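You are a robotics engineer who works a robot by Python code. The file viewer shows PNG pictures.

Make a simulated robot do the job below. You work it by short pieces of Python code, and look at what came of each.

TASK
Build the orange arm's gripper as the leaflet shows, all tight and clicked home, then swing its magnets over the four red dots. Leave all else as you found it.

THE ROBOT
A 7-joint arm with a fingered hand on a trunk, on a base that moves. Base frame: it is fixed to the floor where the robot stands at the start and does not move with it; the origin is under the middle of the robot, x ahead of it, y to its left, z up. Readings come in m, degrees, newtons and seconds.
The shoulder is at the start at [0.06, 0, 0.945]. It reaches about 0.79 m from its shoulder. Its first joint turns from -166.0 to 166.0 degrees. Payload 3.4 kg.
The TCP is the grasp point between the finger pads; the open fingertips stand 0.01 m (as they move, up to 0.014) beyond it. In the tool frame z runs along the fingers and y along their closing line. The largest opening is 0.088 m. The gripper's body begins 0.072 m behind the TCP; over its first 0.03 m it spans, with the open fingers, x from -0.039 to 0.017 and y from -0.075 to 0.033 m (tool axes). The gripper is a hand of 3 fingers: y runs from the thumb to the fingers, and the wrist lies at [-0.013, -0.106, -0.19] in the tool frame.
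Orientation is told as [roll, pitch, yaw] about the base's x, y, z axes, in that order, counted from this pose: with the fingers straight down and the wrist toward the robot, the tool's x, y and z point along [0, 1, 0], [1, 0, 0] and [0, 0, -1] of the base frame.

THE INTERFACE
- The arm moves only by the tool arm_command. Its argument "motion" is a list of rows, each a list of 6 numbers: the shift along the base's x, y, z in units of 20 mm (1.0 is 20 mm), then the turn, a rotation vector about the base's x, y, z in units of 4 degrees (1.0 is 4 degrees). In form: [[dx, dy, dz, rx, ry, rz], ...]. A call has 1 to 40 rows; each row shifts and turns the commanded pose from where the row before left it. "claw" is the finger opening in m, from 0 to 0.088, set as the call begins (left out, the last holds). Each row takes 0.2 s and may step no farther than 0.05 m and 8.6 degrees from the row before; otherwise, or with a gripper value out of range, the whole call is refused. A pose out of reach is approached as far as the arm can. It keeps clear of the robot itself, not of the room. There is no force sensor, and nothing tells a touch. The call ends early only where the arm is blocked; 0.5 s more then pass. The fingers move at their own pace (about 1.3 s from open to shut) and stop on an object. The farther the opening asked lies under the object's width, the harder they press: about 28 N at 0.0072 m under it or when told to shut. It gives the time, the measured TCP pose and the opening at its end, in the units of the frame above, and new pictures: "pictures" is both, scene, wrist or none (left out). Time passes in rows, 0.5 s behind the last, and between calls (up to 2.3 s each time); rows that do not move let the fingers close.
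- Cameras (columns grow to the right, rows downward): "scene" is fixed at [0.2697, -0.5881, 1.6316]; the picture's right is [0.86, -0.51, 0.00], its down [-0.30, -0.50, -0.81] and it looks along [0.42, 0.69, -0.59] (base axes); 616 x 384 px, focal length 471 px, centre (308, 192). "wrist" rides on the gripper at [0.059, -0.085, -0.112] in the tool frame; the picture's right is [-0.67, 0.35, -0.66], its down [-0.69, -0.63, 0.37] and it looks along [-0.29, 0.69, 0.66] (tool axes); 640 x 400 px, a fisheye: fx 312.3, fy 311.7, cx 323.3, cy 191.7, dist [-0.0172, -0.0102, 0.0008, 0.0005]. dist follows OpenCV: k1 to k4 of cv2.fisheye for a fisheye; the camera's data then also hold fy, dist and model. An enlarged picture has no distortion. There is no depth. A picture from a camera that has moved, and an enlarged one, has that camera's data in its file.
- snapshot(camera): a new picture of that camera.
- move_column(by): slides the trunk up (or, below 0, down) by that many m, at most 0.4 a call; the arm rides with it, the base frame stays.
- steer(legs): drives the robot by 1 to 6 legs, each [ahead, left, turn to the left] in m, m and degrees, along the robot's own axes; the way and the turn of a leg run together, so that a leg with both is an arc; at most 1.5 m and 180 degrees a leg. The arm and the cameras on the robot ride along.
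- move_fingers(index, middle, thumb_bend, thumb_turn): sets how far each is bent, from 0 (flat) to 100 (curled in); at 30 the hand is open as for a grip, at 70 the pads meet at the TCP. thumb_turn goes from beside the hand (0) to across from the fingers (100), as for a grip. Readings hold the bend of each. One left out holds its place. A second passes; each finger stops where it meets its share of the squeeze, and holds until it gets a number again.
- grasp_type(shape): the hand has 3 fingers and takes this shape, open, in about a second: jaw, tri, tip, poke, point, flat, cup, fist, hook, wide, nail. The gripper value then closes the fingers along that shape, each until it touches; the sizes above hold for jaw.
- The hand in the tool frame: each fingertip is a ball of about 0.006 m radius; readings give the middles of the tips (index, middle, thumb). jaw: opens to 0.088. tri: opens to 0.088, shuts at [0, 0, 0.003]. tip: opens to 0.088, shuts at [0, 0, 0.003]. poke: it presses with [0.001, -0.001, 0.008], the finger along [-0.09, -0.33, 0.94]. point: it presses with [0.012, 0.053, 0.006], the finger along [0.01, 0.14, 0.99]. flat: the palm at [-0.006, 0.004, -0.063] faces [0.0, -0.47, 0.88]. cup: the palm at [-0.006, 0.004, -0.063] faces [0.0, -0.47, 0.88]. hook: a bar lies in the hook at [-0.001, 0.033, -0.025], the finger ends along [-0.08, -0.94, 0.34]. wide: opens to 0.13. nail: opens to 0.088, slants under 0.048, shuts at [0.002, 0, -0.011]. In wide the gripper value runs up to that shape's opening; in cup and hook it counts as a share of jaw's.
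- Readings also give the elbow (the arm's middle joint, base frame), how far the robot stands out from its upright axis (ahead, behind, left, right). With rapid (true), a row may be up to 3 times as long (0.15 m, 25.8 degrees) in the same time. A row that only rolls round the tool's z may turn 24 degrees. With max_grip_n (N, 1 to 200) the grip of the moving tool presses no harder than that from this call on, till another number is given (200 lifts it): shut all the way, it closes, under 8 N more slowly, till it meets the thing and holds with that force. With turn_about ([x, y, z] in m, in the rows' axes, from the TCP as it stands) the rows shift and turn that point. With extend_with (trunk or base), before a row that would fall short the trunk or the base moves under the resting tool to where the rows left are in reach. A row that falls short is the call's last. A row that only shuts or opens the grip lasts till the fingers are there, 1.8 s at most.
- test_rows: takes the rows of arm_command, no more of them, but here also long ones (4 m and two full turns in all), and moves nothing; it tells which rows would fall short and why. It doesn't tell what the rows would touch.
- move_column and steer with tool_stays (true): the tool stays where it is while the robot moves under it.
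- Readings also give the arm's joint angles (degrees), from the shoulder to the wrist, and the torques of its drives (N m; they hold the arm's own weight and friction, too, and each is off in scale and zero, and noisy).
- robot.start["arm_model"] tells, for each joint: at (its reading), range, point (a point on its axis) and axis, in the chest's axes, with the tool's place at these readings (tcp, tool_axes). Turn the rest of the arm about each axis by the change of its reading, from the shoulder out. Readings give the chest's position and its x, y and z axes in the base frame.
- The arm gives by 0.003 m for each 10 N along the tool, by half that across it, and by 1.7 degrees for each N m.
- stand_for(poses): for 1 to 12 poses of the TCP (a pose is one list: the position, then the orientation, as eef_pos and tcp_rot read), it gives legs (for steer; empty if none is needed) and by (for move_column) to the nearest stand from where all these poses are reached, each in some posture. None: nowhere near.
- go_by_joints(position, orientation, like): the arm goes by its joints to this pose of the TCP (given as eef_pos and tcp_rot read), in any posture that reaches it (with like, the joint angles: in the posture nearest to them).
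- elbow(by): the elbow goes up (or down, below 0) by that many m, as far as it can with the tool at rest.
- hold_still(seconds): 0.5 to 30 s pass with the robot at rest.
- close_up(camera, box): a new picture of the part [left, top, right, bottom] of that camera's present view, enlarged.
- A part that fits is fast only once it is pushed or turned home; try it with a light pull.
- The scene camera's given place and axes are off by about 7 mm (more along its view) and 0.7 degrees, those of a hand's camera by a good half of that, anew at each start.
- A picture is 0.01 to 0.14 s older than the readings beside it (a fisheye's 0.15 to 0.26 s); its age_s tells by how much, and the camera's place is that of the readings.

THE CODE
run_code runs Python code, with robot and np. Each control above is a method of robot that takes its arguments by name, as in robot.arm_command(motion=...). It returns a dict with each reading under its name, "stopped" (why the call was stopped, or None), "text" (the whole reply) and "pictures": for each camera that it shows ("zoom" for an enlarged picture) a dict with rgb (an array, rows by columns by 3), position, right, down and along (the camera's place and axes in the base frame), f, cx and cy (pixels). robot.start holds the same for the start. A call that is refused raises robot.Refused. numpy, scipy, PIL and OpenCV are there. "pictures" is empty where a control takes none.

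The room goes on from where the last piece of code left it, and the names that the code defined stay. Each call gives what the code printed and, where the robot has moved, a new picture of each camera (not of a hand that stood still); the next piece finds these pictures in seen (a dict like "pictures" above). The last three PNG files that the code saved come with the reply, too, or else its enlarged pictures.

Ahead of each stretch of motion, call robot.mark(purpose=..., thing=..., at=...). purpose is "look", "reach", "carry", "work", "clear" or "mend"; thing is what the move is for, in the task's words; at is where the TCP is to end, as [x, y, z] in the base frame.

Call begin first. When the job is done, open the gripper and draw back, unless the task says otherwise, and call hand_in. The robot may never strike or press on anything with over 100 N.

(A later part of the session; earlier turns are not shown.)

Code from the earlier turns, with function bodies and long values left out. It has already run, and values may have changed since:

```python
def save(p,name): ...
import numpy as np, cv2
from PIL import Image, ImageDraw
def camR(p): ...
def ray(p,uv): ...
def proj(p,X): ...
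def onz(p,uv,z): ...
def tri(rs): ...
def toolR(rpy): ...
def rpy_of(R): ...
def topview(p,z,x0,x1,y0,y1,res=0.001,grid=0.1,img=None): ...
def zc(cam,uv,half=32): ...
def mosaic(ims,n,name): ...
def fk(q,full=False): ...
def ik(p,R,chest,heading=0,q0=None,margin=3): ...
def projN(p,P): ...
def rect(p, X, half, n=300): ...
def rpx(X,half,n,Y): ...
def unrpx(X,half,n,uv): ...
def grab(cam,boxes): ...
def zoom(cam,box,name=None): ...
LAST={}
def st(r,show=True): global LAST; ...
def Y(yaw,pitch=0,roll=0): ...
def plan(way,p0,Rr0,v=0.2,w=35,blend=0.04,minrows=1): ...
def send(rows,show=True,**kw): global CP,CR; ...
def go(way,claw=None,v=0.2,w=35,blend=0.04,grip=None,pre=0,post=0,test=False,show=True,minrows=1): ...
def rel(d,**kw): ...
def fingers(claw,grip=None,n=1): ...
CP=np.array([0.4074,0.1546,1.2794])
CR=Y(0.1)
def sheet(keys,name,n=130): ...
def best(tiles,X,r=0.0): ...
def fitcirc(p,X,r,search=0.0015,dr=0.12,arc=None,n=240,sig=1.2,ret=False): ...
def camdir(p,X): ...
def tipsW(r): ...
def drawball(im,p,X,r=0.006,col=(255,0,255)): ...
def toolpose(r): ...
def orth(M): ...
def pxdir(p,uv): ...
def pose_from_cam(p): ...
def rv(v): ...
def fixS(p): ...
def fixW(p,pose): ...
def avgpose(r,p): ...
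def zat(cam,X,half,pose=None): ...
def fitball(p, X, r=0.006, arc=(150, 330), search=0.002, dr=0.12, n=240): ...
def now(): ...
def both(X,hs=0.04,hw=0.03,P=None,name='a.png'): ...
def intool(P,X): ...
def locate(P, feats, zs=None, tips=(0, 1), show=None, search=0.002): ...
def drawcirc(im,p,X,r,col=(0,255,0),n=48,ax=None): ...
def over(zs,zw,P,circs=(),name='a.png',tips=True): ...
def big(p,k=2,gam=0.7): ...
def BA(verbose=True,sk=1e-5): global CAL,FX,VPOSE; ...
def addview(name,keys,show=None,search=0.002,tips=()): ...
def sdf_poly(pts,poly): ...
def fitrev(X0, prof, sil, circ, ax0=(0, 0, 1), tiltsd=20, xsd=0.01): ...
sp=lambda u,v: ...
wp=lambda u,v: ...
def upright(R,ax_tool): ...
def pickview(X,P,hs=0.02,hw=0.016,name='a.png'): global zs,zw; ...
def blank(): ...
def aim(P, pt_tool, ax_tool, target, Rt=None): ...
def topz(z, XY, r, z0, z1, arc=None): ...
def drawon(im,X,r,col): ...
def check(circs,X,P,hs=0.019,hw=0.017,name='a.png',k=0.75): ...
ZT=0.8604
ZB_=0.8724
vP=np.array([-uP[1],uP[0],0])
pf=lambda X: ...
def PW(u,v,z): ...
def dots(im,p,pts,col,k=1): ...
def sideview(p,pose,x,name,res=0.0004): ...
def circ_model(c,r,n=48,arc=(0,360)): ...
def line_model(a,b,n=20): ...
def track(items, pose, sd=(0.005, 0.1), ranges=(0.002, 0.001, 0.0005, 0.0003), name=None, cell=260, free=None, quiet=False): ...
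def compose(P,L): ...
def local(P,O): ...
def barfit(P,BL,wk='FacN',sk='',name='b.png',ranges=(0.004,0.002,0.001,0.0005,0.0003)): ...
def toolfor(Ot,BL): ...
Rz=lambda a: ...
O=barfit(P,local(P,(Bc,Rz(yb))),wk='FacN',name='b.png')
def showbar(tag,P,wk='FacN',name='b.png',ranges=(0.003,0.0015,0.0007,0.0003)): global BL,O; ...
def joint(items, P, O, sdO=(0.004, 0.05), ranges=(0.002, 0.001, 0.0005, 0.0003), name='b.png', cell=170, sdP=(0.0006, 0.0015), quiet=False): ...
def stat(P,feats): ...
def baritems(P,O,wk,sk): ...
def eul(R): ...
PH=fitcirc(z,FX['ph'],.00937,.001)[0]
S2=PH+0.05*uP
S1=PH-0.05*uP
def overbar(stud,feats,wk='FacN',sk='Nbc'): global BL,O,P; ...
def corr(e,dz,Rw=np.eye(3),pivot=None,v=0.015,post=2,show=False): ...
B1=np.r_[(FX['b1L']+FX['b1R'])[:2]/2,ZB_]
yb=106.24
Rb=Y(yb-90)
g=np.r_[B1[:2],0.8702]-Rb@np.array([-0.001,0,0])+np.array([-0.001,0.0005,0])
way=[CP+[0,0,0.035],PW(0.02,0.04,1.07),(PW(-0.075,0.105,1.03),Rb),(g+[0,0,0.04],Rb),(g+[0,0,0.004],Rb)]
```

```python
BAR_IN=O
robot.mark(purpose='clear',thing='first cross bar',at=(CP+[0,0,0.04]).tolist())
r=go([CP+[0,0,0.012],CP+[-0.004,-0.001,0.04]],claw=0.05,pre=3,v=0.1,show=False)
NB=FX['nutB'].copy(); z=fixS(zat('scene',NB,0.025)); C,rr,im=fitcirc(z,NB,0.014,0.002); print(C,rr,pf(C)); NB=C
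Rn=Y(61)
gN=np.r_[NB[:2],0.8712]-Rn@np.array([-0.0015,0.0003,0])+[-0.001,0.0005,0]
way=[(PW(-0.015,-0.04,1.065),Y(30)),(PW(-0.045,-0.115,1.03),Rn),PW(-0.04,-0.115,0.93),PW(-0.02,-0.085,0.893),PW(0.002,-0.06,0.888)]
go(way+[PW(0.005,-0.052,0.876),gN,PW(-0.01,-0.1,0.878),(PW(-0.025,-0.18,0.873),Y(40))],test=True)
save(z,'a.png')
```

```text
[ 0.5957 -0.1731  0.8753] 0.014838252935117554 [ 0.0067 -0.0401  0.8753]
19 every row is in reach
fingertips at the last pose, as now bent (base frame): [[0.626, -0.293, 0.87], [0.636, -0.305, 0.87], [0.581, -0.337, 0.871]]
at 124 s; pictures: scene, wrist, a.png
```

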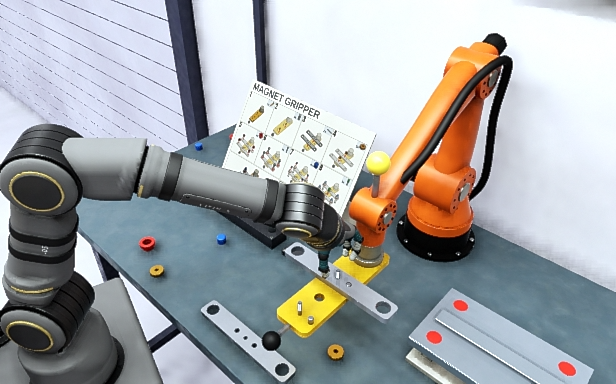

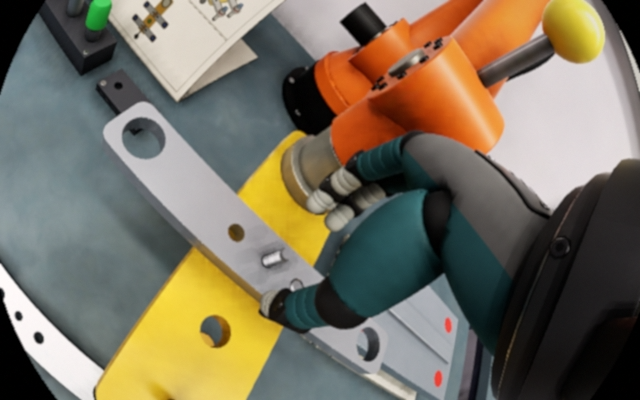

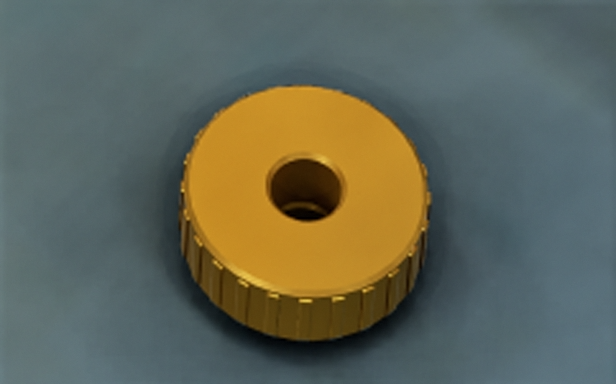

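```python
lib8=r'''
def hand_spheres(gap,cam=True):
    a=gap/2+0.006; S=[]
    def chain(pts,nm):
        for p,q in zip(pts[:-1],pts[1:]):
            for s in np.linspace(0,1,4): S.append((np.array(p)*(1-s)+np.array(q)*s,nm))
    k=0.05-a
    for xs,nm in (((.005,.006,.009,.012),'index'),((-.009,-.010,-.012,-.016),'middle')):
        chain([(xs[0],a,.003,.006),(xs[1],a+0.004+k*0.14,-.010,.007),(xs[2],0.054-k*0.66,-.033,.0075),(xs[3],.028,-.066,.009)],nm)
    chain([(0,-a,.002,.007),(0,-a+0.005-k*0.36,-.019,.008),(0,-.034+k*0.25,-.048,.010),(0,-.026,-.07,.014)],'thumb')
    for x in (-0.022,0.002): chain([(x,.016,-.076,.014),(x,-.008,-.088,.016),(x,-.04,-.097,.017)],'palm')
    c=np.array([-0.013,-0.053,-0.108]); ax=np.array([0,-0.6,-0.8]); e2=np.array([0,0.8,-0.6])
    for s in (0.008,0.025,0.045,0.065):
        for t in np.linspace(0,2*np.pi,14,endpoint=False): S.append((np.r_[c+s*ax+0.027*(np.cos(t)*e2+np.sin(t)*np.array([1,0,0])),0.009],'link7'))
    S.append((np.array([-0.013,-0.106,-0.19,0.052]),'wrist'))
    if cam: S.append((np.array([0.056,-0.082,-0.115,0.016]),'camera'))
    return np.array([s[0] for s in S]),[s[1] for s in S]
def sd_box(Q,c,R,h):
    d=np.abs((Q-c)@R)-h; return np.linalg.norm(np.maximum(d,0),axis=1)+np.minimum(d.max(1),0)
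def sd_cap(Q,a,b,r):
    a,b=np.array(a),np.array(b); e=b-a; t=np.clip((Q-a)@e/max(e@e,1e-12),0,1); return np.linalg.norm(Q-a-t[:,None]*e,axis=1)-r
def sd_cyl(Q,c,z0,z1,r):
    d=np.c_[np.linalg.norm(Q[:,:2]-np.array(c[:2]),axis=1)-r,np.abs(Q[:,2]-(z0+z1)/2)-(z1-z0)/2]; return np.linalg.norm(np.maximum(d,0),axis=1)+np.minimum(d.max(1),0)
def clear(way,gap,skip=(),n=3,thr=0.02,p0=None,R0_=None,extra=None):
    rows,_,_=plan(way,CP if p0 is None else p0,CR if R0_ is None else R0_,0.04,10)
    p=(CP if p0 is None else np.array(p0)).copy(); R=(CR if R0_ is None else R0_).copy(); S,names=hand_spheres(gap); out={}
    if extra is not None: S=np.vstack([S,extra]); names=names+['held']*len(extra)
    for i,x in enumerate(rows):
        p=p+np.array(x[:3])*0.02; R=rv(np.radians(np.array(x[3:])*4))@R; Q=p+S[:,:3]@R.T
        for k,f in OBST.items():
            if k in skip: continue
            d=f(Q)-S[:,3]; j=d.argmin()
            if k not in out or d[j]<out[k][0]: out[k]=(d[j],names[j],i/len(rows))
    print('clearance:',[(k,round(float(v[0])*1000),v[1],round(v[2],2)) for k,v in sorted(out.items(),key=lambda kv:kv[1][0]) if v[0]<thr])
'''
open('lib8.py','w').write(lib8); exec(lib8)
RP=Rz(16.18); OBST={}
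def box(c,R,h): return (lambda Q,c=np.array(c),R=R,h=np.array(h):sd_box(Q,c,R,h))
def cyl(c,z0,z1,r): return (lambda Q,c=np.array(c):sd_cyl(Q,c,z0,z1,r))
def cap(a,b,r): return (lambda Q,a=np.array(a),b=np.array(b):sd_cap(Q,a,b,r))
OBST['plate']=box(PW(0.05,0,0.9945),RP,(0.125,0.0375,0.006))
OBST['barIn']=box(PW(0.05,0,1.0066),RP,(0.019,0.119,0.006))
OBST['studs']=lambda Q:np.minimum(sd_cyl(Q,S1,1.0,1.0316,.004),sd_cyl(Q,S2,1.0,1.0316,.004))
OBST['blackball']=lambda Q:np.minimum(sd_cap(Q,PW(-0.118,0,.9946),PW(-0.118,0,.9946),.016),sd_cap(Q,PW(-0.118,0,.9946),PW(-0.07,0,.9946),.005))
OBST['owrist']=lambda Q:np.minimum(sd_cyl(Q,PW(0.14,0,1),1.0,1.12,.031),sd_box(Q,PW(0.14,0,1.117),RP,np.array([.031,.033,.031])))
OBST['yellow']=lambda Q:np.minimum(sd_cap(Q,PW(0.139,0,1.217),PW(0.139,0,1.217),.021),sd_cap(Q,PW(0.139,0,1.217),PW(0.139,0,1.14),.006))
OBST['oarm']=cap(PW(0.15,0,1.125),PW(0.36,0,1.33),0.035)
OBST['obase']=cyl(PW(0.44,0,1),0.86,1.1,0.09)
lb=np.array([0.737,0.0715,ZT]); le=np.array([0.876,0.107,1.123])-lb; ll=np.linalg.norm(le); le/=ll; lw=np.array([0.6274,0.4736,ZT])-lb; lW=np.linalg.norm(lw); lw/=lW
lw=lw-le*(lw@le); lw/=np.linalg.norm(lw)
OBST['leaflet']=box(lb+le*ll/2+lw*lW/2,np.array([le,lw,np.cross(le,lw)]).T,(ll/2,lW/2,0.003))
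OBST['holder']=box([0.669,0.088,0.867],RP,(0.02,0.04,0.007))
OBST['rack']=box([0.607,0.279,0.877],RP,(0.02,0.135,0.016))
OBST['blank']=box(PW(0.17,-0.235,0.89),RP,(0.09,0.125,0.035))
clear(way+[PW(0.005,-0.052,0.876),gN,PW(-0.01,-0.1,0.878),(PW(-0.025,-0.18,0.873),Y(40))],0.06)
```

```text
clearance: [('plate', 12, 'palm', 0.67), ('owrist', 14, 'middle', 0.0), ('studs', 16, 'index', 0.04), ('barIn', 17, 'palm', 0.66)]
at 124 s; pictures: none, as the robot has not moved
```

```python
robot.mark(purpose='reach',thing='knurled nut under the plate',at=gN.tolist())
r=go(way+[PW(0.005,-0.05,0.878)],claw=0.06,v=0.15,w=40,blend=0.02,post=2)
P=now(); print(intool(P,NB)*1000)
z=fixW(zat('wrist',NB,0.035,P),P); C,rr,im=fitcirc(z,NB,0.0145,0.003); print(C,rr,intool(P,C)*1000); save(z,'a.png')
```

```text
t=127.5 pos [0.5967, -0.1819, 0.8777] rot [0.0, -0.2, 60.6] gap 0.0589 stop None 
  q [47.2, 45.4, 14.3, 84.6, 31.3, 60.2, -115.3] tips [[0.0054, 0.0353, 0.0029], [-0.0085, 0.0358, 0.0035], [-0.0004, -0.0369, 0.0018]] base [0.1177, 0.0028, -0.1] chest [0.1208, -0.0003, 1.0748]
  cmd [ 0.5969 -0.183   0.878 ] [ 0.  0. 61.] meas-cmd mm [-0.2  1.1 -0.3]
[5.5401 7.1155 2.8207]
[ 0.594  -0.1718  0.8753] 0.014771531866834208 [7.6765 7.4298 2.8225]
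at 128 s; pictures: scene, wrist, a.png
```

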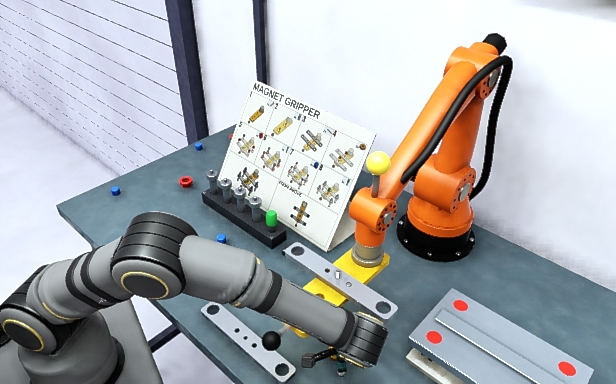

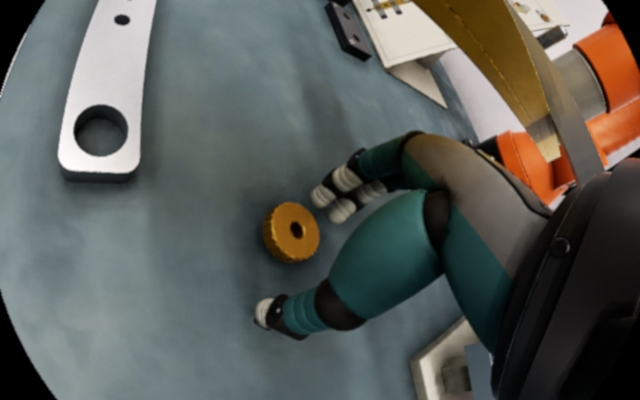

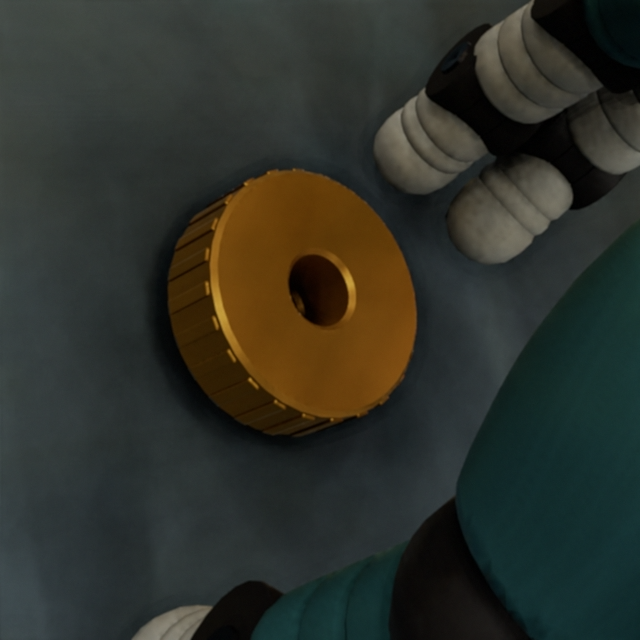

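```python
d=P[1]@np.array([0.0065+0.0015,0.0073-0.0003,0.0062])
r=go([CP+d],v=0.04,show=False)
r=fingers(0.0,grip=9,n=5)
PARK=PW(-0.07,-0.18,0)
robot.mark(purpose='carry',thing='knurled nut, out from under the plate',at=np.r_[PARK[:2],0.872].tolist())
z0=CP[2]
way=[CP+[0,0,0.005],PW(-0.015,-0.09,z0+0.012),(np.r_[PARK[:2],z0+0.01],Y(45)),np.r_[PARK[:2],z0+0.0005]]
clear(way,0.03)
r=go(way,v=0.1,blend=0.01,post=1)
r=fingers(0.046,n=2)
P=now(); z=fixW(zat('wrist',P[0],0.035,P),P); C,rr,im=fitcirc(z,np.r_[P[0][:2],0.8750],0.0147,0.004); print(C,rr,intool(P,C)*1000); save(z,'a.png'); NB=C
```

```text
t=131.4 pos [0.5954, -0.1746, 0.8724] rot [0.0, -0.2, 60.6] gap 0.023 stop None 
  q [47.2, 44.7, 14.8, 87.2, 31.8, 58.2, -116.0] tips [[0.0047, 0.0156, 0.0033], [-0.0093, 0.0152, 0.0038], [-0.0003, -0.0196, 0.002]] base [0.1177, 0.0028, -0.1] chest [0.1208, -0.0003, 1.0748]
  cmd [ 0.5934 -0.173   0.8718] [ 0.  0. 61.] meas-cmd mm [ 2.  -1.6  0.6]
clearance: [('plate', 9, 'palm', 0.04)]
t=134.5 pos [0.5609, -0.3295, 0.8722] rot [0.1, -0.1, 44.8] gap 0.0231 stop None 
  q [58.0, 56.2, 8.9, 65.1, 32.0, 67.9, -112.0] tips [[0.0051, 0.0146, 0.0028], [-0.0093, 0.0152, 0.0038], [-0.0003, -0.0196, 0.002]] base [0.1177, 0.0028, -0.1] chest [0.1207, -0.0006, 1.0748]
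  cmd [ 0.5611 -0.3288  0.8723] [ 0.  0. 45.] meas-cmd mm [-0.2 -0.7 -0.1]
t=136.1 pos [0.5602, -0.3287, 0.8724] rot [0.1, -0.1, 44.9] gap 0.0439 stop None 
  q [57.9, 56.2, 8.9, 65.2, 32.0, 67.8, -112.0] tips [[0.0062, 0.0282, 0.003], [-0.01, 0.0284, 0.0038], [-0.0003, -0.0293, 0.0019]] base [0.1177, 0.0028, -0.1] chest [0.1207, -0.0006, 1.0748]
  cmd [ 0.5611 -0.3288  0.8723] [ 0.  0. 45.] meas-cmd mm [-0.9  0.1  0.1]
[ 0.5615 -0.3308  0.875 ] 0.014961197713928549 [-1.8262 -0.9882 -2.2267]
at 136 s; pictures: scene, wrist, a.png
```

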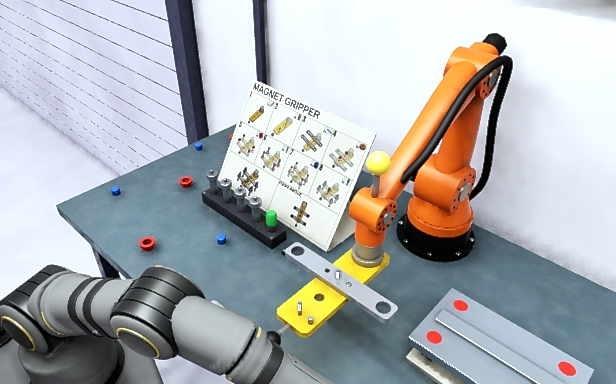

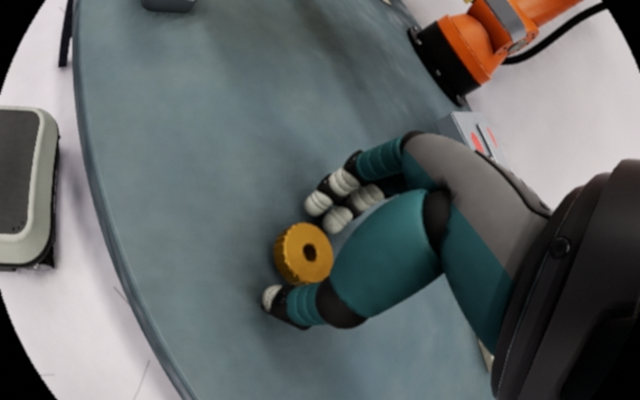

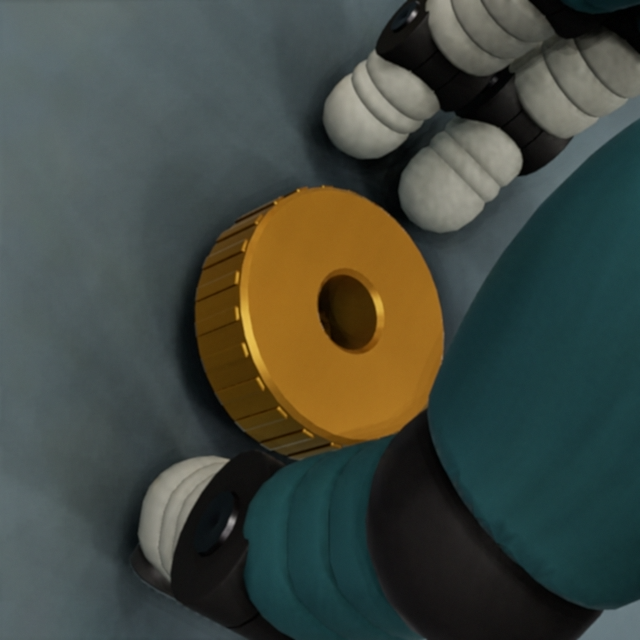

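```python
def drive(legs,**kw):
    global CP,CR
    a=LAST; r=robot.steer(legs=legs,**kw); st(r)
    if not kw.get('tool_stays'):
        A=np.array(a['chest axes']).T; B=np.array(r['chest axes']).T
        dh=np.arctan2(B[1,0],B[0,0])-np.arctan2(A[1,0],A[0,0]); Rr=Rz(np.degrees(dh))
        CP=np.array(r['chest position'])+Rr@(CP-np.array(a['chest position'])); CR=Rr@CR
    print('  meas-cmd',((np.array(r['eef_pos'])-CP)*1000).round(1),rpy_of(CR).round(2))
    return r
robot.mark(purpose='reach',thing='second cross bar',at=g.tolist())
way=[CP+[0,0,0.06],(PW(-0.075,-0.15,1.03),Y(30)),(PW(-0.06,-0.04,1.07),Rb),PW(-0.032,0.095,1.06)]
clear(way,0.046)
r=go(way,v=0.2,w=40,blend=0.04,show=False)
r=drive([[-0.06,0,0]])
way=[(g+[0,0,0.05],Rb),(g+[0,0,0.005],Rb)]
clear(way,0.05); go(way,test=True)
```

```text
clearance: []
t=141.2 pos [0.4618, -0.0546, 1.0611] rot [-0.2, -0.1, 15.9] gap 0.0439 stop None 
  q [42.5, -17.4, 18.0, 128.3, 41.2, 45.4, -63.8] tips [[0.0062, 0.0282, 0.003], [-0.0086, 0.0294, 0.0042], [-0.0003, -0.0293, 0.0019]] base [0.0623, 0.0037, -0.0] chest [0.0611, -0.0003, 1.0752]
  meas-cmd [ 0.  -0.   0.7] [ 0.    0.   16.24]
clearance: []
7 every row is in reach
fingertips at the last pose, as now bent (base frame): [[0.488, -0.043, 0.872], [0.493, -0.057, 0.871], [0.435, -0.064, 0.873]]
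at 141 s; pictures: scene, wrist
```

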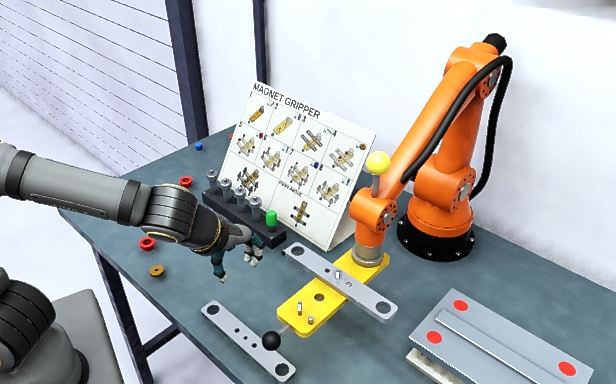

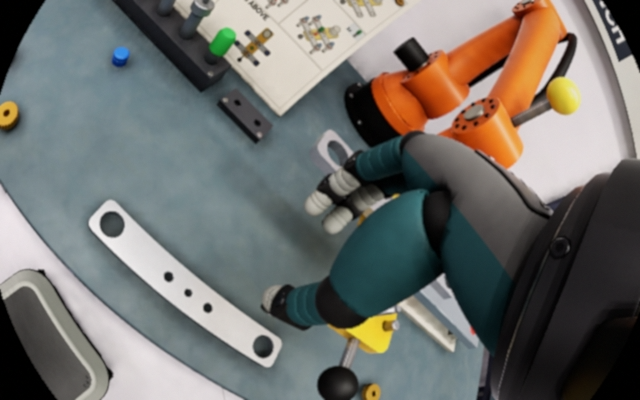

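```python
way=[(g+[0,0,0.05],Rb),(g+[0,0,0.012],Rb)]
r=go(way,claw=0.05,v=0.15,post=2)
P=now(); BL=local(P,(B1,Rz(106.24))); showbar('above',P,ranges=(0.004,0.002,0.001,0.0004))
```

```text
t=143.5 pos [0.4631, -0.056, 0.8826] rot [-0.2, -0.1, 15.9] gap 0.0482 stop None 
  q [36.0, 10.1, 14.2, 140.8, 92.5, 19.6, -126.0] tips [[0.0053, 0.031, 0.0026], [-0.0094, 0.0303, 0.0034], [-0.0001, -0.0309, 0.0021]] base [0.0623, 0.0037, -0.0] chest [0.0616, -0.0005, 1.0752]
  cmd [ 0.4621 -0.0561  0.8822] [ 0.    0.   16.24] meas-cmd mm [1.  0.1 0.4]
 track dx [-0.48  0.09  0.29] dr [-0.2   0.25  0.03] med res mm [0.02, 0.01, 0.01, 0.02]
above in tool mm [-0.58 -0.16  9.87] deg [ 0.37 -0.07  0.29] world [ 0.4629 -0.0574  0.8727] [  0.3    0.12 106.27]
at 143 s; pictures: scene, wrist, b.png
```

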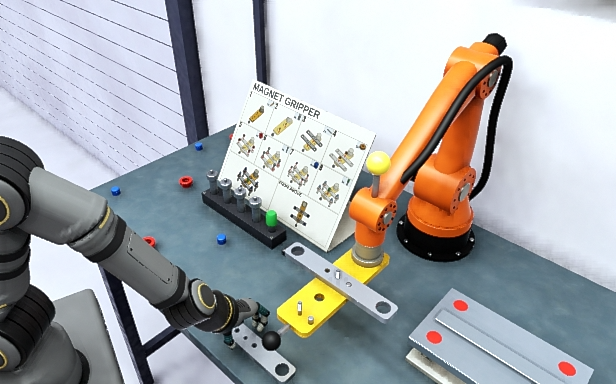

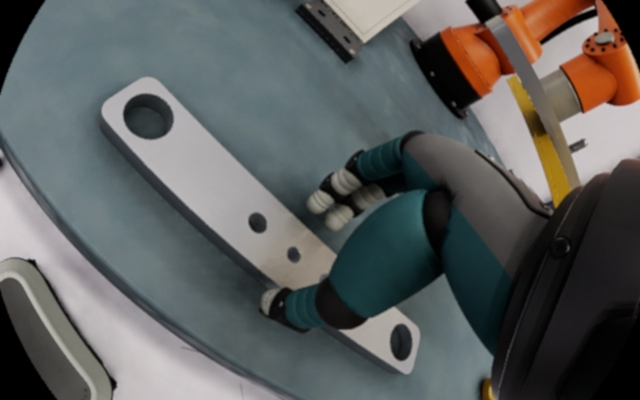

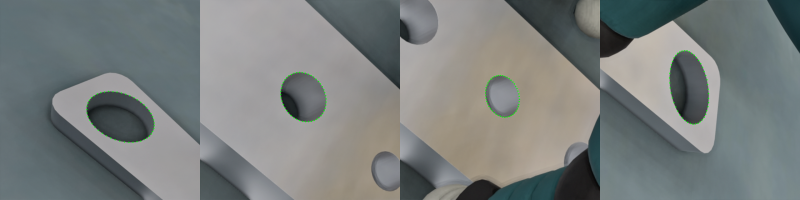

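```python
d=P[1]@np.array([0.0004,0,0.0129])
r=go([CP+d],v=0.03,post=1,show=False)
r=fingers(0.0,grip=13,n=7)
BL=(np.array([-0.001,-0.0005,-0.0026]),BL[1])
P=now(); showbar('closed',P,ranges=(0.004,0.002,0.001,0.0004))
```

```text
t=146.9 pos [0.4632, -0.0554, 0.8696] rot [-0.1, -0.1, 15.9] gap 0.033 stop None 
  q [35.7, 13.0, 14.0, 140.5, 99.7, 19.3, -133.9] tips [[0.0056, 0.0222, 0.0038], [-0.0098, 0.0224, 0.0029], [0.0006, -0.0236, 0.0019]] base [0.0623, 0.0037, -0.0] chest [0.0616, -0.0005, 1.0752]
  cmd [ 0.462  -0.0557  0.8693] [ 0.    0.   16.24] meas-cmd mm [1.2 0.3 0.3]
 track dx [-0.5  -0.49 -0.08] dr [ 0.01 -0.03 -0.19] med res mm [0.02, 0.01, 0.01, 0.02]
closed in tool mm [-1.33 -1.11 -2.52] deg [ 0.34 -0.07  0.1 ] world [ 0.4627 -0.0569  0.8722] [  0.29   0.03 106.1 ]
at 147 s; pictures: scene, wrist, b.png
```

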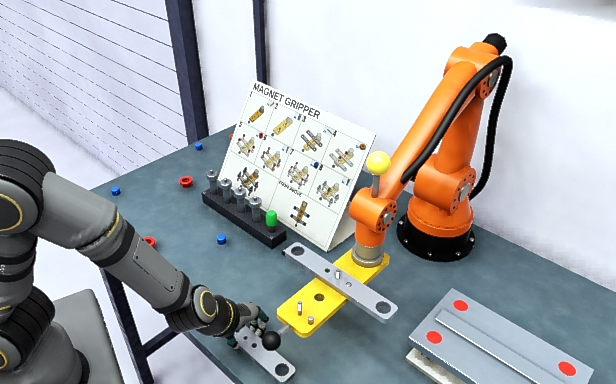

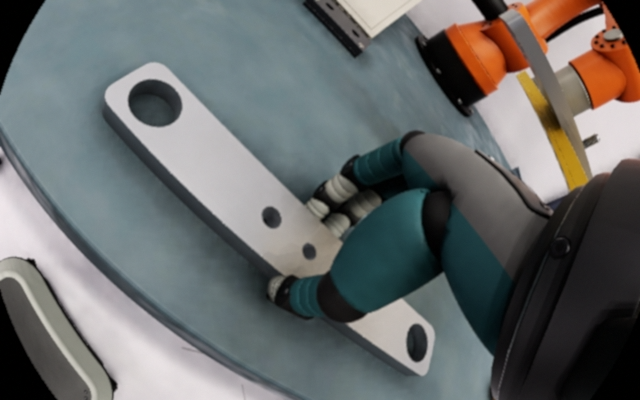

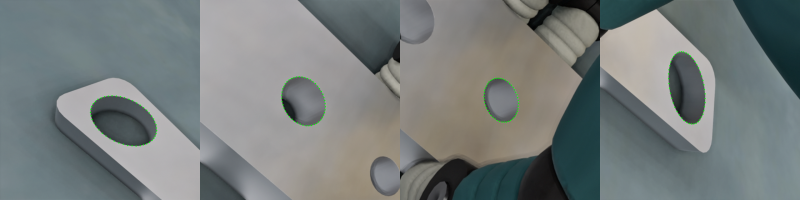

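```python
BL0=(np.array([-0.0012,-0.0014,-0.002]),np.diag([1.,-1,-1])@rv(np.radians([0.5,0,-0.3])))
pt,Rt=toolfor((np.r_[S1[:2],S1[2]+0.012+0.007],Rz(106.18)),BL0); pt=pt+np.array([-0.0015,0.0005,0])
robot.mark(purpose='carry',thing='second cross bar',at=np.r_[pt[:2],1.011].tolist())
way=[CP+[0,0,0.015],PW(-0.072,0.172,0.945),PW(-0.065,0.172,1.045),(PW(-0.055,0.12,1.066),Rt),(pt+[0,0,0.014],Rt),(pt,Rt)]
held=np.array([[s,y,0.004,0.008] for s in np.linspace(-0.113,0.111,20) for y in (-0.012,0.012)])
clear(way,0.035,extra=held); go(way,test=True)
r=go(way,v=0.07,w=20,blend=0.025,post=3)
BL=BL0
e=overbar(S1,[(FX['hsL'],.00345),(FX['rsR'],.00345)])
```

```text
clearance: [('studs', 8, 'held', 0.98), ('plate', 14, 'held', 0.38)]
12 every row is in reach
fingertips at the last pose, as now bent (base frame): [[0.55, -0.138, 1.045], [0.554, -0.152, 1.045], [0.507, -0.155, 1.046]]
t=154.1 pos [0.533, -0.1489, 1.0484] rot [-0.2, -0.9, 16.0] gap 0.0322 stop None 
  q [45.7, 7.1, 14.9, 106.7, 36.4, 45.1, -68.6] tips [[0.0052, 0.0209, 0.0027], [-0.0098, 0.0224, 0.0029], [-0.0003, -0.0235, 0.0033]] base [0.0623, 0.0037, -0.0] chest [0.0628, 0.0006, 1.074]
  cmd [ 0.5297 -0.1483  1.0486] [-0.   -0.5  16.48] meas-cmd mm [ 3.3 -0.6 -0.2]
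 joint dP [ 0.25  0.48 -0.2 ] dO [ 0.44  0.35 -0.07] [ 0.7 -0.2  0.9] res [0.09, 0.08, 0.02, 0.01, 0.02, 0.02, 0.03, 0.03, 0.04]
hole bottom rel stud top mm [2.59 0.27 7.04] bar [ -0.76  -0.46 106.61] in tool [-1.4 -1.3 -2.1] err [ 3.8 -0.2 -0.1]
at 154 s; pictures: scene, wrist, b.png
```

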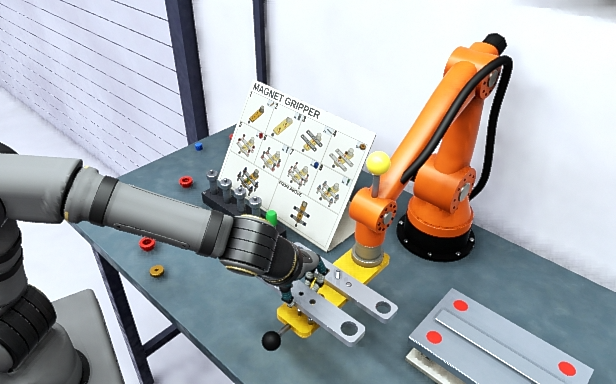

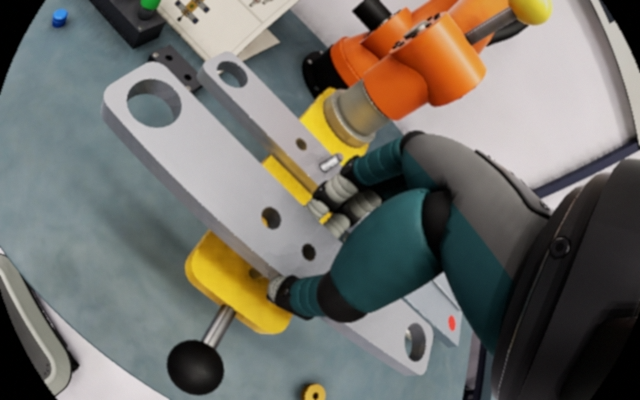

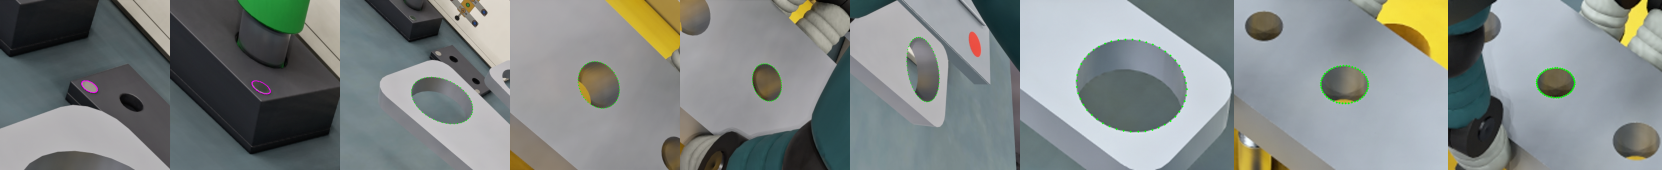

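```python
r=corr(e*0.7,-0.005,Rz(-0.3)@rv(vP*np.radians(0.5)))
e=overbar(S1,[(FX['rsR'],.00345),(S2,.00294)])
z=fixS(zat('scene',S2,0.012)); print('stud2 now',(fitcirc(z,S2,.00294,.001)[0]-S2)*1000)
```

```text
joint dP [ 0.6  -0.08 -0.16] dO [ 0.6  -0.06 -0.14] [-0.1  0.1  0. ] res [0.07, 0.19, 0.02, 0.02, 0.02, 0.02, 0.03, 0.03, 0.05]
hole bottom rel stud top mm [-2.06  0.15  2.88] bar [ -0.01  -0.52 106.6 ] in tool [-1.4 -1.3 -2.1] err [ 1.  -0.2  0.7]
stud2 now [0.068 0.24  0.   ]
at 155 s; pictures: scene, wrist, b.png
```

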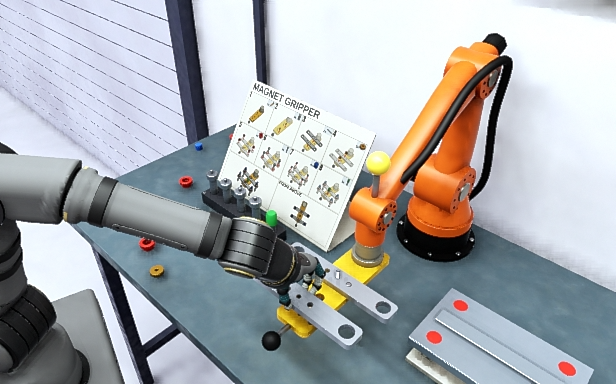

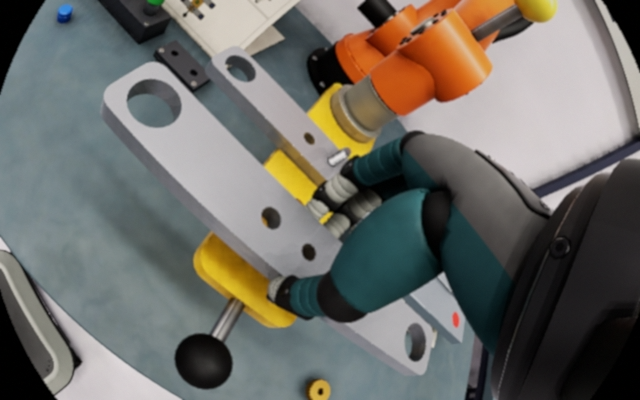

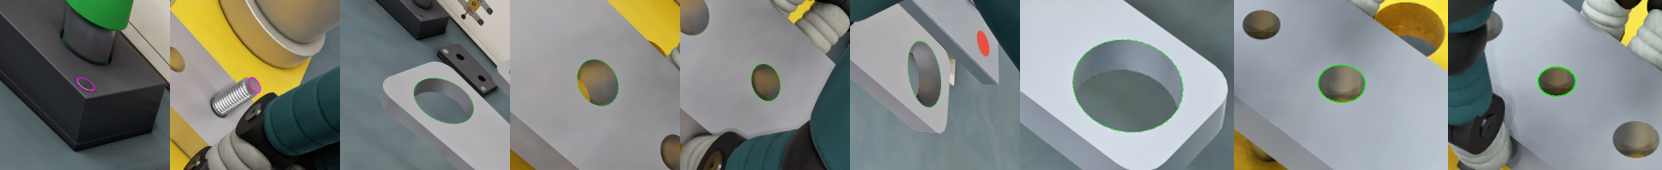

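```python
S1=S1+[0,0.0002,0]; S2=S2+[0,0.0002,0]
r=corr((e-[0,0.0002,0])*0.85,-0.0015,v=0.008)
e=overbar(S1,[(FX['rsR'],.00345),(S2,.00294)])
if np.hypot(*e[:2])<0.0008:
    r=go([CP-np.r_[e[:2]*0.7,0.0005],CP-np.r_[e[:2]*0.7,0.007]],v=0.012,post=2,blend=0.0005,show=False)
    e=overbar(S1,[(FX['rsR'],.00345),(S2,.00294)],wk='FaN',sk='Nb')
```

```text
joint dP [-0.18  0.61  0.44] dO [-0.2   0.61  0.46] [-0.   0.1  0. ] res [0.07, 0.05, 0.02, 0.02, 0.02, 0.02, 0.02, 0.03, 0.04]
hole bottom rel stud top mm [-0.32 -0.61  1.63] bar [ -0.07  -0.54 106.62] in tool [-1.4 -1.3 -2.2] err [ 1.  -0.8  1. ]
 joint dP [ 0.52 -0.22  0.59] dO [ 0.52 -0.23  0.55] [ 0.1 -0.   0. ] res [0.07, 0.05, 0.01, 0.02, 0.04, 0.08, 0.03]
hole bottom rel stud top mm [ 0.4   0.54 -5.99] bar [ -0.14  -0.69 106.61] in tool [-1.4 -1.3 -2.1] err [ 1.5 -0.1  0.4]
at 158 s; pictures: scene, wrist, b.png
```

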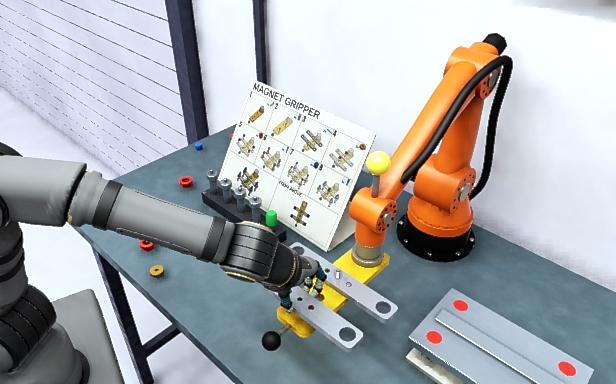

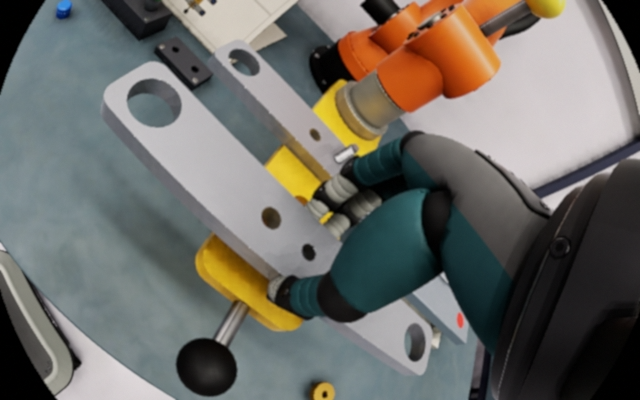

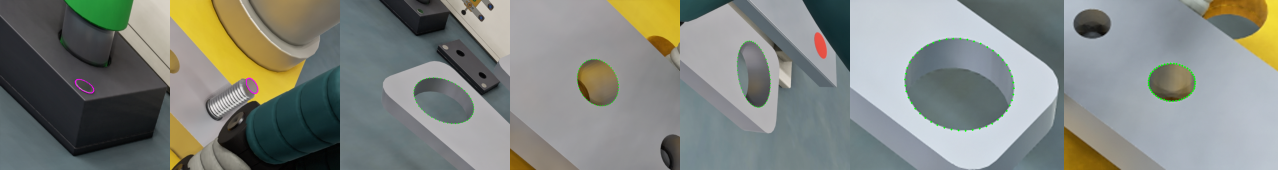

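```python
r=go([(CP+[-0.0003,-0.0004,-0.006],Rz(-0.4)@CR),CP+[-0.0003,-0.0004,-0.019]],v=0.02,post=1,blend=0.002,show=False)
e=overbar(S1,[(FX['rsR'],.00345),(S2,.00294)],wk='FaN',sk='Nb')
if e[2]<-0.022:
    r=go([CP+[0,0,-0.031-e[2]-0.0008]],v=0.02,post=2,show=False)
    e=overbar(S1,[(FX['rsR'],.00345),(S2,.00294)],wk='FaN',sk='Nb')
```

```text
joint dP [-0.26 -0.48  0.81] dO [-0.31 -0.52  0.72] [-0.1 -0.1 -0. ] res [0.07, 0.16, 0.02, 0.02, 0.02, 0.03, 0.08]
hole bottom rel stud top mm [ -0.69  -0.43 -25.44] bar [ -0.2   -0.66 106.11] in tool [-1.4 -1.3 -2. ] err [ 0.7 -0.6  0. ]
 joint dP [0.85 0.86 0.26] dO [0.93 0.92 0.74] [-0.7  0.1  0. ] res [0.07, 0.04, 0.01, 0.03, 0.03, 0.03, 0.02]
hole bottom rel stud top mm [ -0.42  -0.22 -30.93] bar [  0.14   0.1  106.14] in tool [-1.4 -1.2 -2.5] err [ 1.  -0.3  0.4]
at 161 s; pictures: scene, wrist, b.png
```

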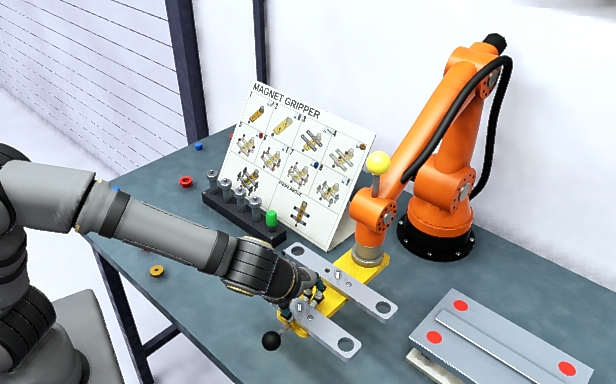

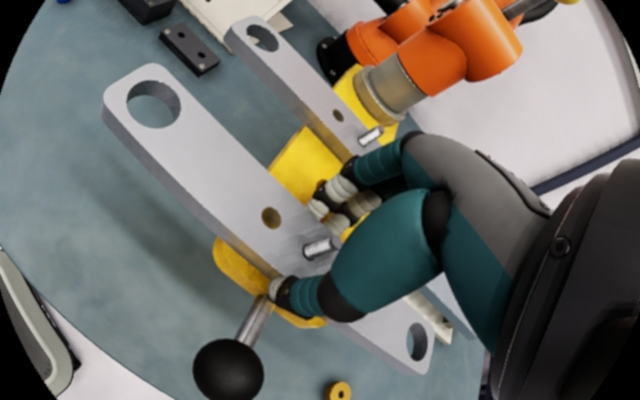

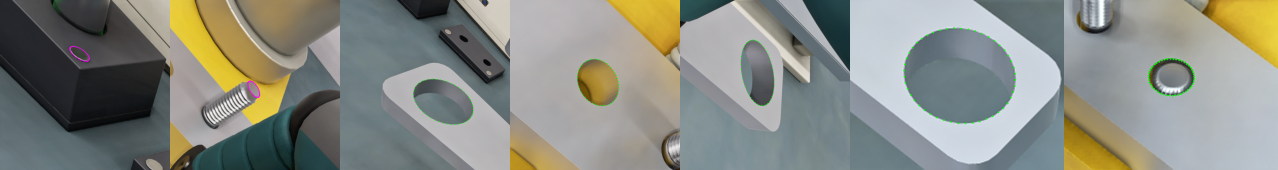

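```python
BAR_OUT=O
OBST['barOut']=box(PW(-0.05,0,1.0066),RP,(0.019,0.119,0.006))
robot.mark(purpose='clear',thing='second cross bar',at=(CP+[0,0,0.04]).tolist())
r=go([CP+[0,0,0.012],CP+[0,-0.003,0.04]],claw=0.048,pre=3,v=0.1,show=False)
Rn=Y(22); BIAS=np.array([-0.0011,0.0003,0.0])
gN=np.r_[NB[:2],0.8722]-Rn@np.array([-0.0016,0,0])+BIAS
robot.mark(purpose='reach',thing='first knurled nut',at=gN.tolist())
way=[PW(-0.06,-0.10,1.055),(PW(-0.075,-0.185,1.03),Rn),gN+[0,0,0.05],gN+[0,0,0.013]]
clear(way,0.048); go(way,test=True)
r=go(way,v=0.18,blend=0.03,post=2)
P=now(); z=fixW(zat('wrist',NB,0.03,P),P); C,rr,im=fitcirc(z,NB,0.0149,0.003); print(C,rr,intool(P,C)*1000); save(z,'a.png')
```

```text
clearance: []
11 every row is in reach
fingertips at the last pose, as now bent (base frame): [[0.586, -0.314, 0.881], [0.591, -0.327, 0.882], [0.531, -0.341, 0.883]]
t=166.9 pos [0.56, -0.3313, 0.8846] rot [0.2, -0.1, 21.9] gap 0.0478 stop None 
  q [56.4, 54.3, 14.2, 67.1, 30.8, 50.9, -89.1] tips [[0.0054, 0.0298, 0.0045], [-0.009, 0.0292, 0.0022], [-0.0007, -0.0308, 0.0015]] base [0.0623, 0.0037, -0.0] chest [0.0628, 0.0001, 1.0745]
  cmd [ 0.5598 -0.329   0.8852] [-0. -0. 22.] meas-cmd mm [ 0.2 -2.3 -0.6]
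[ 0.5609 -0.331   0.875 ] 0.014948618947992778 [-0.0468  0.3365  9.8554]
at 167 s; pictures: scene, wrist, a.png
```

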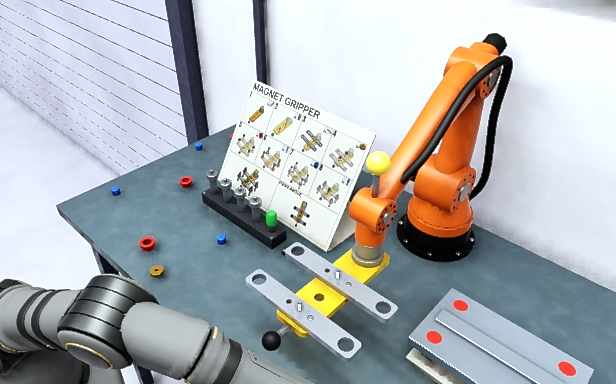

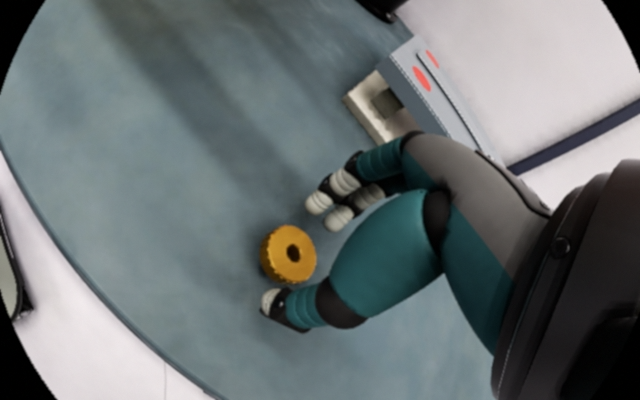

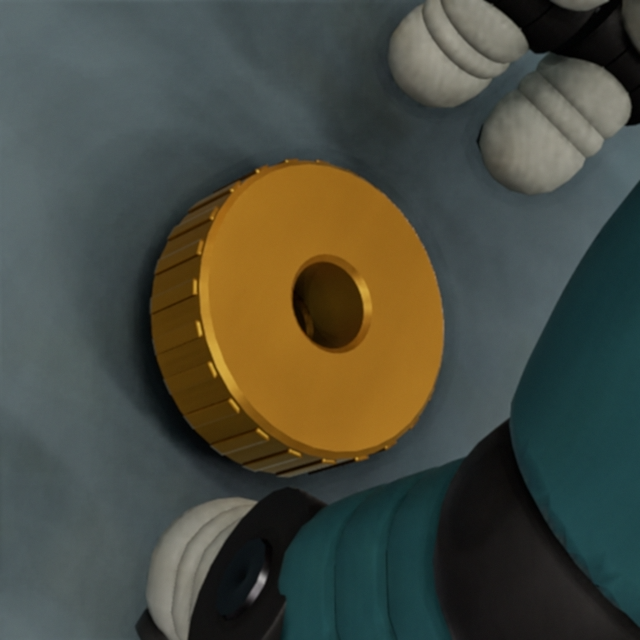

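```python
NB=C
def radial(z,C,rmax=0.018):
    rs=np.arange(0.001,rmax,0.00005); t=np.linspace(0,2*np.pi,90,endpoint=False)
    Q=C+rs[:,None,None]*np.stack([np.cos(t),np.sin(t),0*t],-1)[None]; uv=projN(z,Q).astype('f4')
    im=cv2.remap(z['rgb'],uv[...,0],uv[...,1],cv2.INTER_LINEAR); return im,rs
Ci,ri,imi=fitcirc(z,C,0.005,0.001,dr=0.15); print(Ci-C,ri)
im,rs=radial(z,Ci); im=cv2.resize(im,(720,len(rs)*2))
for mm in range(2,18): cv2.putText(im,str(mm),(0,int((mm*1e-3-0.001)/0.00005*2)),0,.4,(255,255,255)); cv2.line(im,(20,int((mm*1e-3-0.001)/0.00005*2)),(40,int((mm*1e-3-0.001)/0.00005*2)),(255,255,255))
Image.fromarray(im).save('a.png')
r=go([CP+[0,0.0005,-0.0128]],v=0.04,show=False)
r=fingers(0.0,grip=10,n=5)
```

```text
[-0.  0.  0.] 0.004371474943261289
t=170.9 pos [0.5601, -0.329, 0.8727] rot [0.1, -0.1, 21.9] gap 0.0212 stop None 
  q [56.7, 55.4, 14.5, 67.6, 31.0, 49.6, -90.2] tips [[0.0052, 0.0144, 0.004], [-0.0091, 0.0144, 0.0027], [0.0001, -0.0209, 0.0023]] base [0.0623, 0.0037, -0.0] chest [0.0628, 0.0002, 1.0745]
  cmd [ 0.5598 -0.3285  0.8724] [-0. -0. 22.] meas-cmd mm [ 0.3 -0.5  0.3]
at 171 s; pictures: scene, wrist, a.png
```

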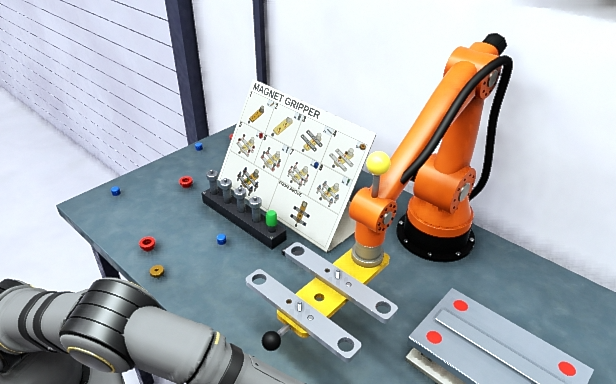

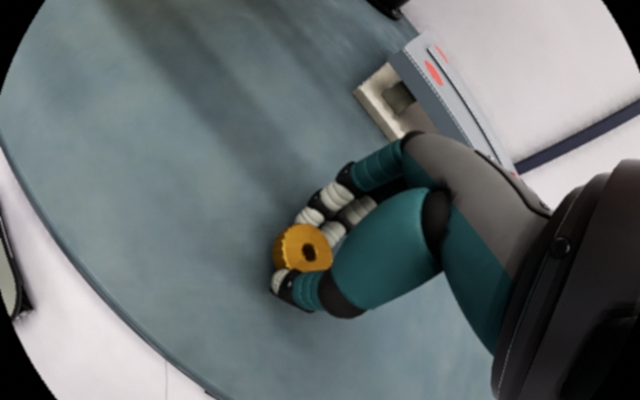

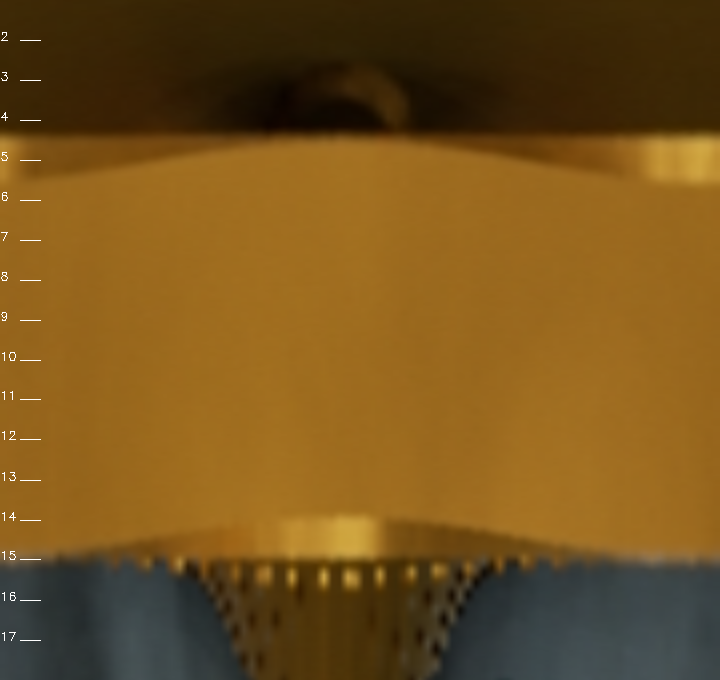

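```python
def handmask(p):
    # pixels of the hand (teal, black, or grey-white) are not used for a coloured part
    return None
def nutitems(P,O,cams=('wrist',)):
    it=[]
    for cam in cams:
        z=fixW(zat('wrist',O[0],0.024,P),P) if cam=='wrist' else fixS(zat('scene',O[0],0.025))
        hsv=cv2.cvtColor(z['rgb'],cv2.COLOR_RGB2HSV); teal=((hsv[...,0]>70)&(hsv[...,0]<100)&(hsv[...,1]>130))|((hsv[...,1]<90)&(hsv[...,2]<60))
        z['mask']=cv2.dilate(cv2.morphologyEx(teal.astype('u1'),cv2.MORPH_OPEN,np.ones((9,9))),np.ones((13,13)))>0
        it+=[(z,circ_model([0,0,0],.015,90),True,cam=='wrist'),(z,circ_model([0,0,0],.00438,30),True,cam=='wrist')]
    return it
NL=(np.array([-0.0017,-0.0012,-0.0023]),np.diag([1.,-1,-1]))
P=now(); O=compose(P,NL); P,O=joint(nutitems(P,O),P,O,ranges=(0.003,0.0015,0.0007,0.0003),sdO=(0.003,0.05),cell=300); NL=local(P,O); print(NL[0]*1000,O[0],O[1][:,2])
NH=0.0144
Rs=Y(85)
pt=np.r_[S1[:2],S1[2]+NH+0.006]-Rs@NL[0]+BIAS
robot.mark(purpose='carry',thing='first knurled nut',at=pt.tolist())
way=[CP+[0,0,0.04],(PW(-0.075,-0.18,1.0),Y(35)),(PW(-0.06,-0.12,1.065),Y(55)),(pt+[0,0,0.015],Rs),(pt,Rs)]
clear(way,0.025); go(way+[(pt-[0,0,0.03],Y(0)),(pt-[0,0,0.03],Y(-60))],test=True)
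```

```text
joint dP [ 0.03 -0.01 -0.02] dO [-0.75  0.21  0.42] [0.1 0.2 0. ] res [0.03, 0.01]
[-1.2047 -1.8434 -2.7326] [ 0.5591 -0.3315  0.8759] [ 0.003  -0.0028  1.    ]
clearance: [('studs', 13, 'thumb', 0.98), ('barOut', 19, 'index', 0.47)]
34 every row is in reach
fingertips at the last pose, as now bent (base frame): [[0.54, -0.159, 1.015], [0.528, -0.166, 1.016], [0.519, -0.131, 1.017]]
at 171 s; pictures: scene, wrist, b.png
```

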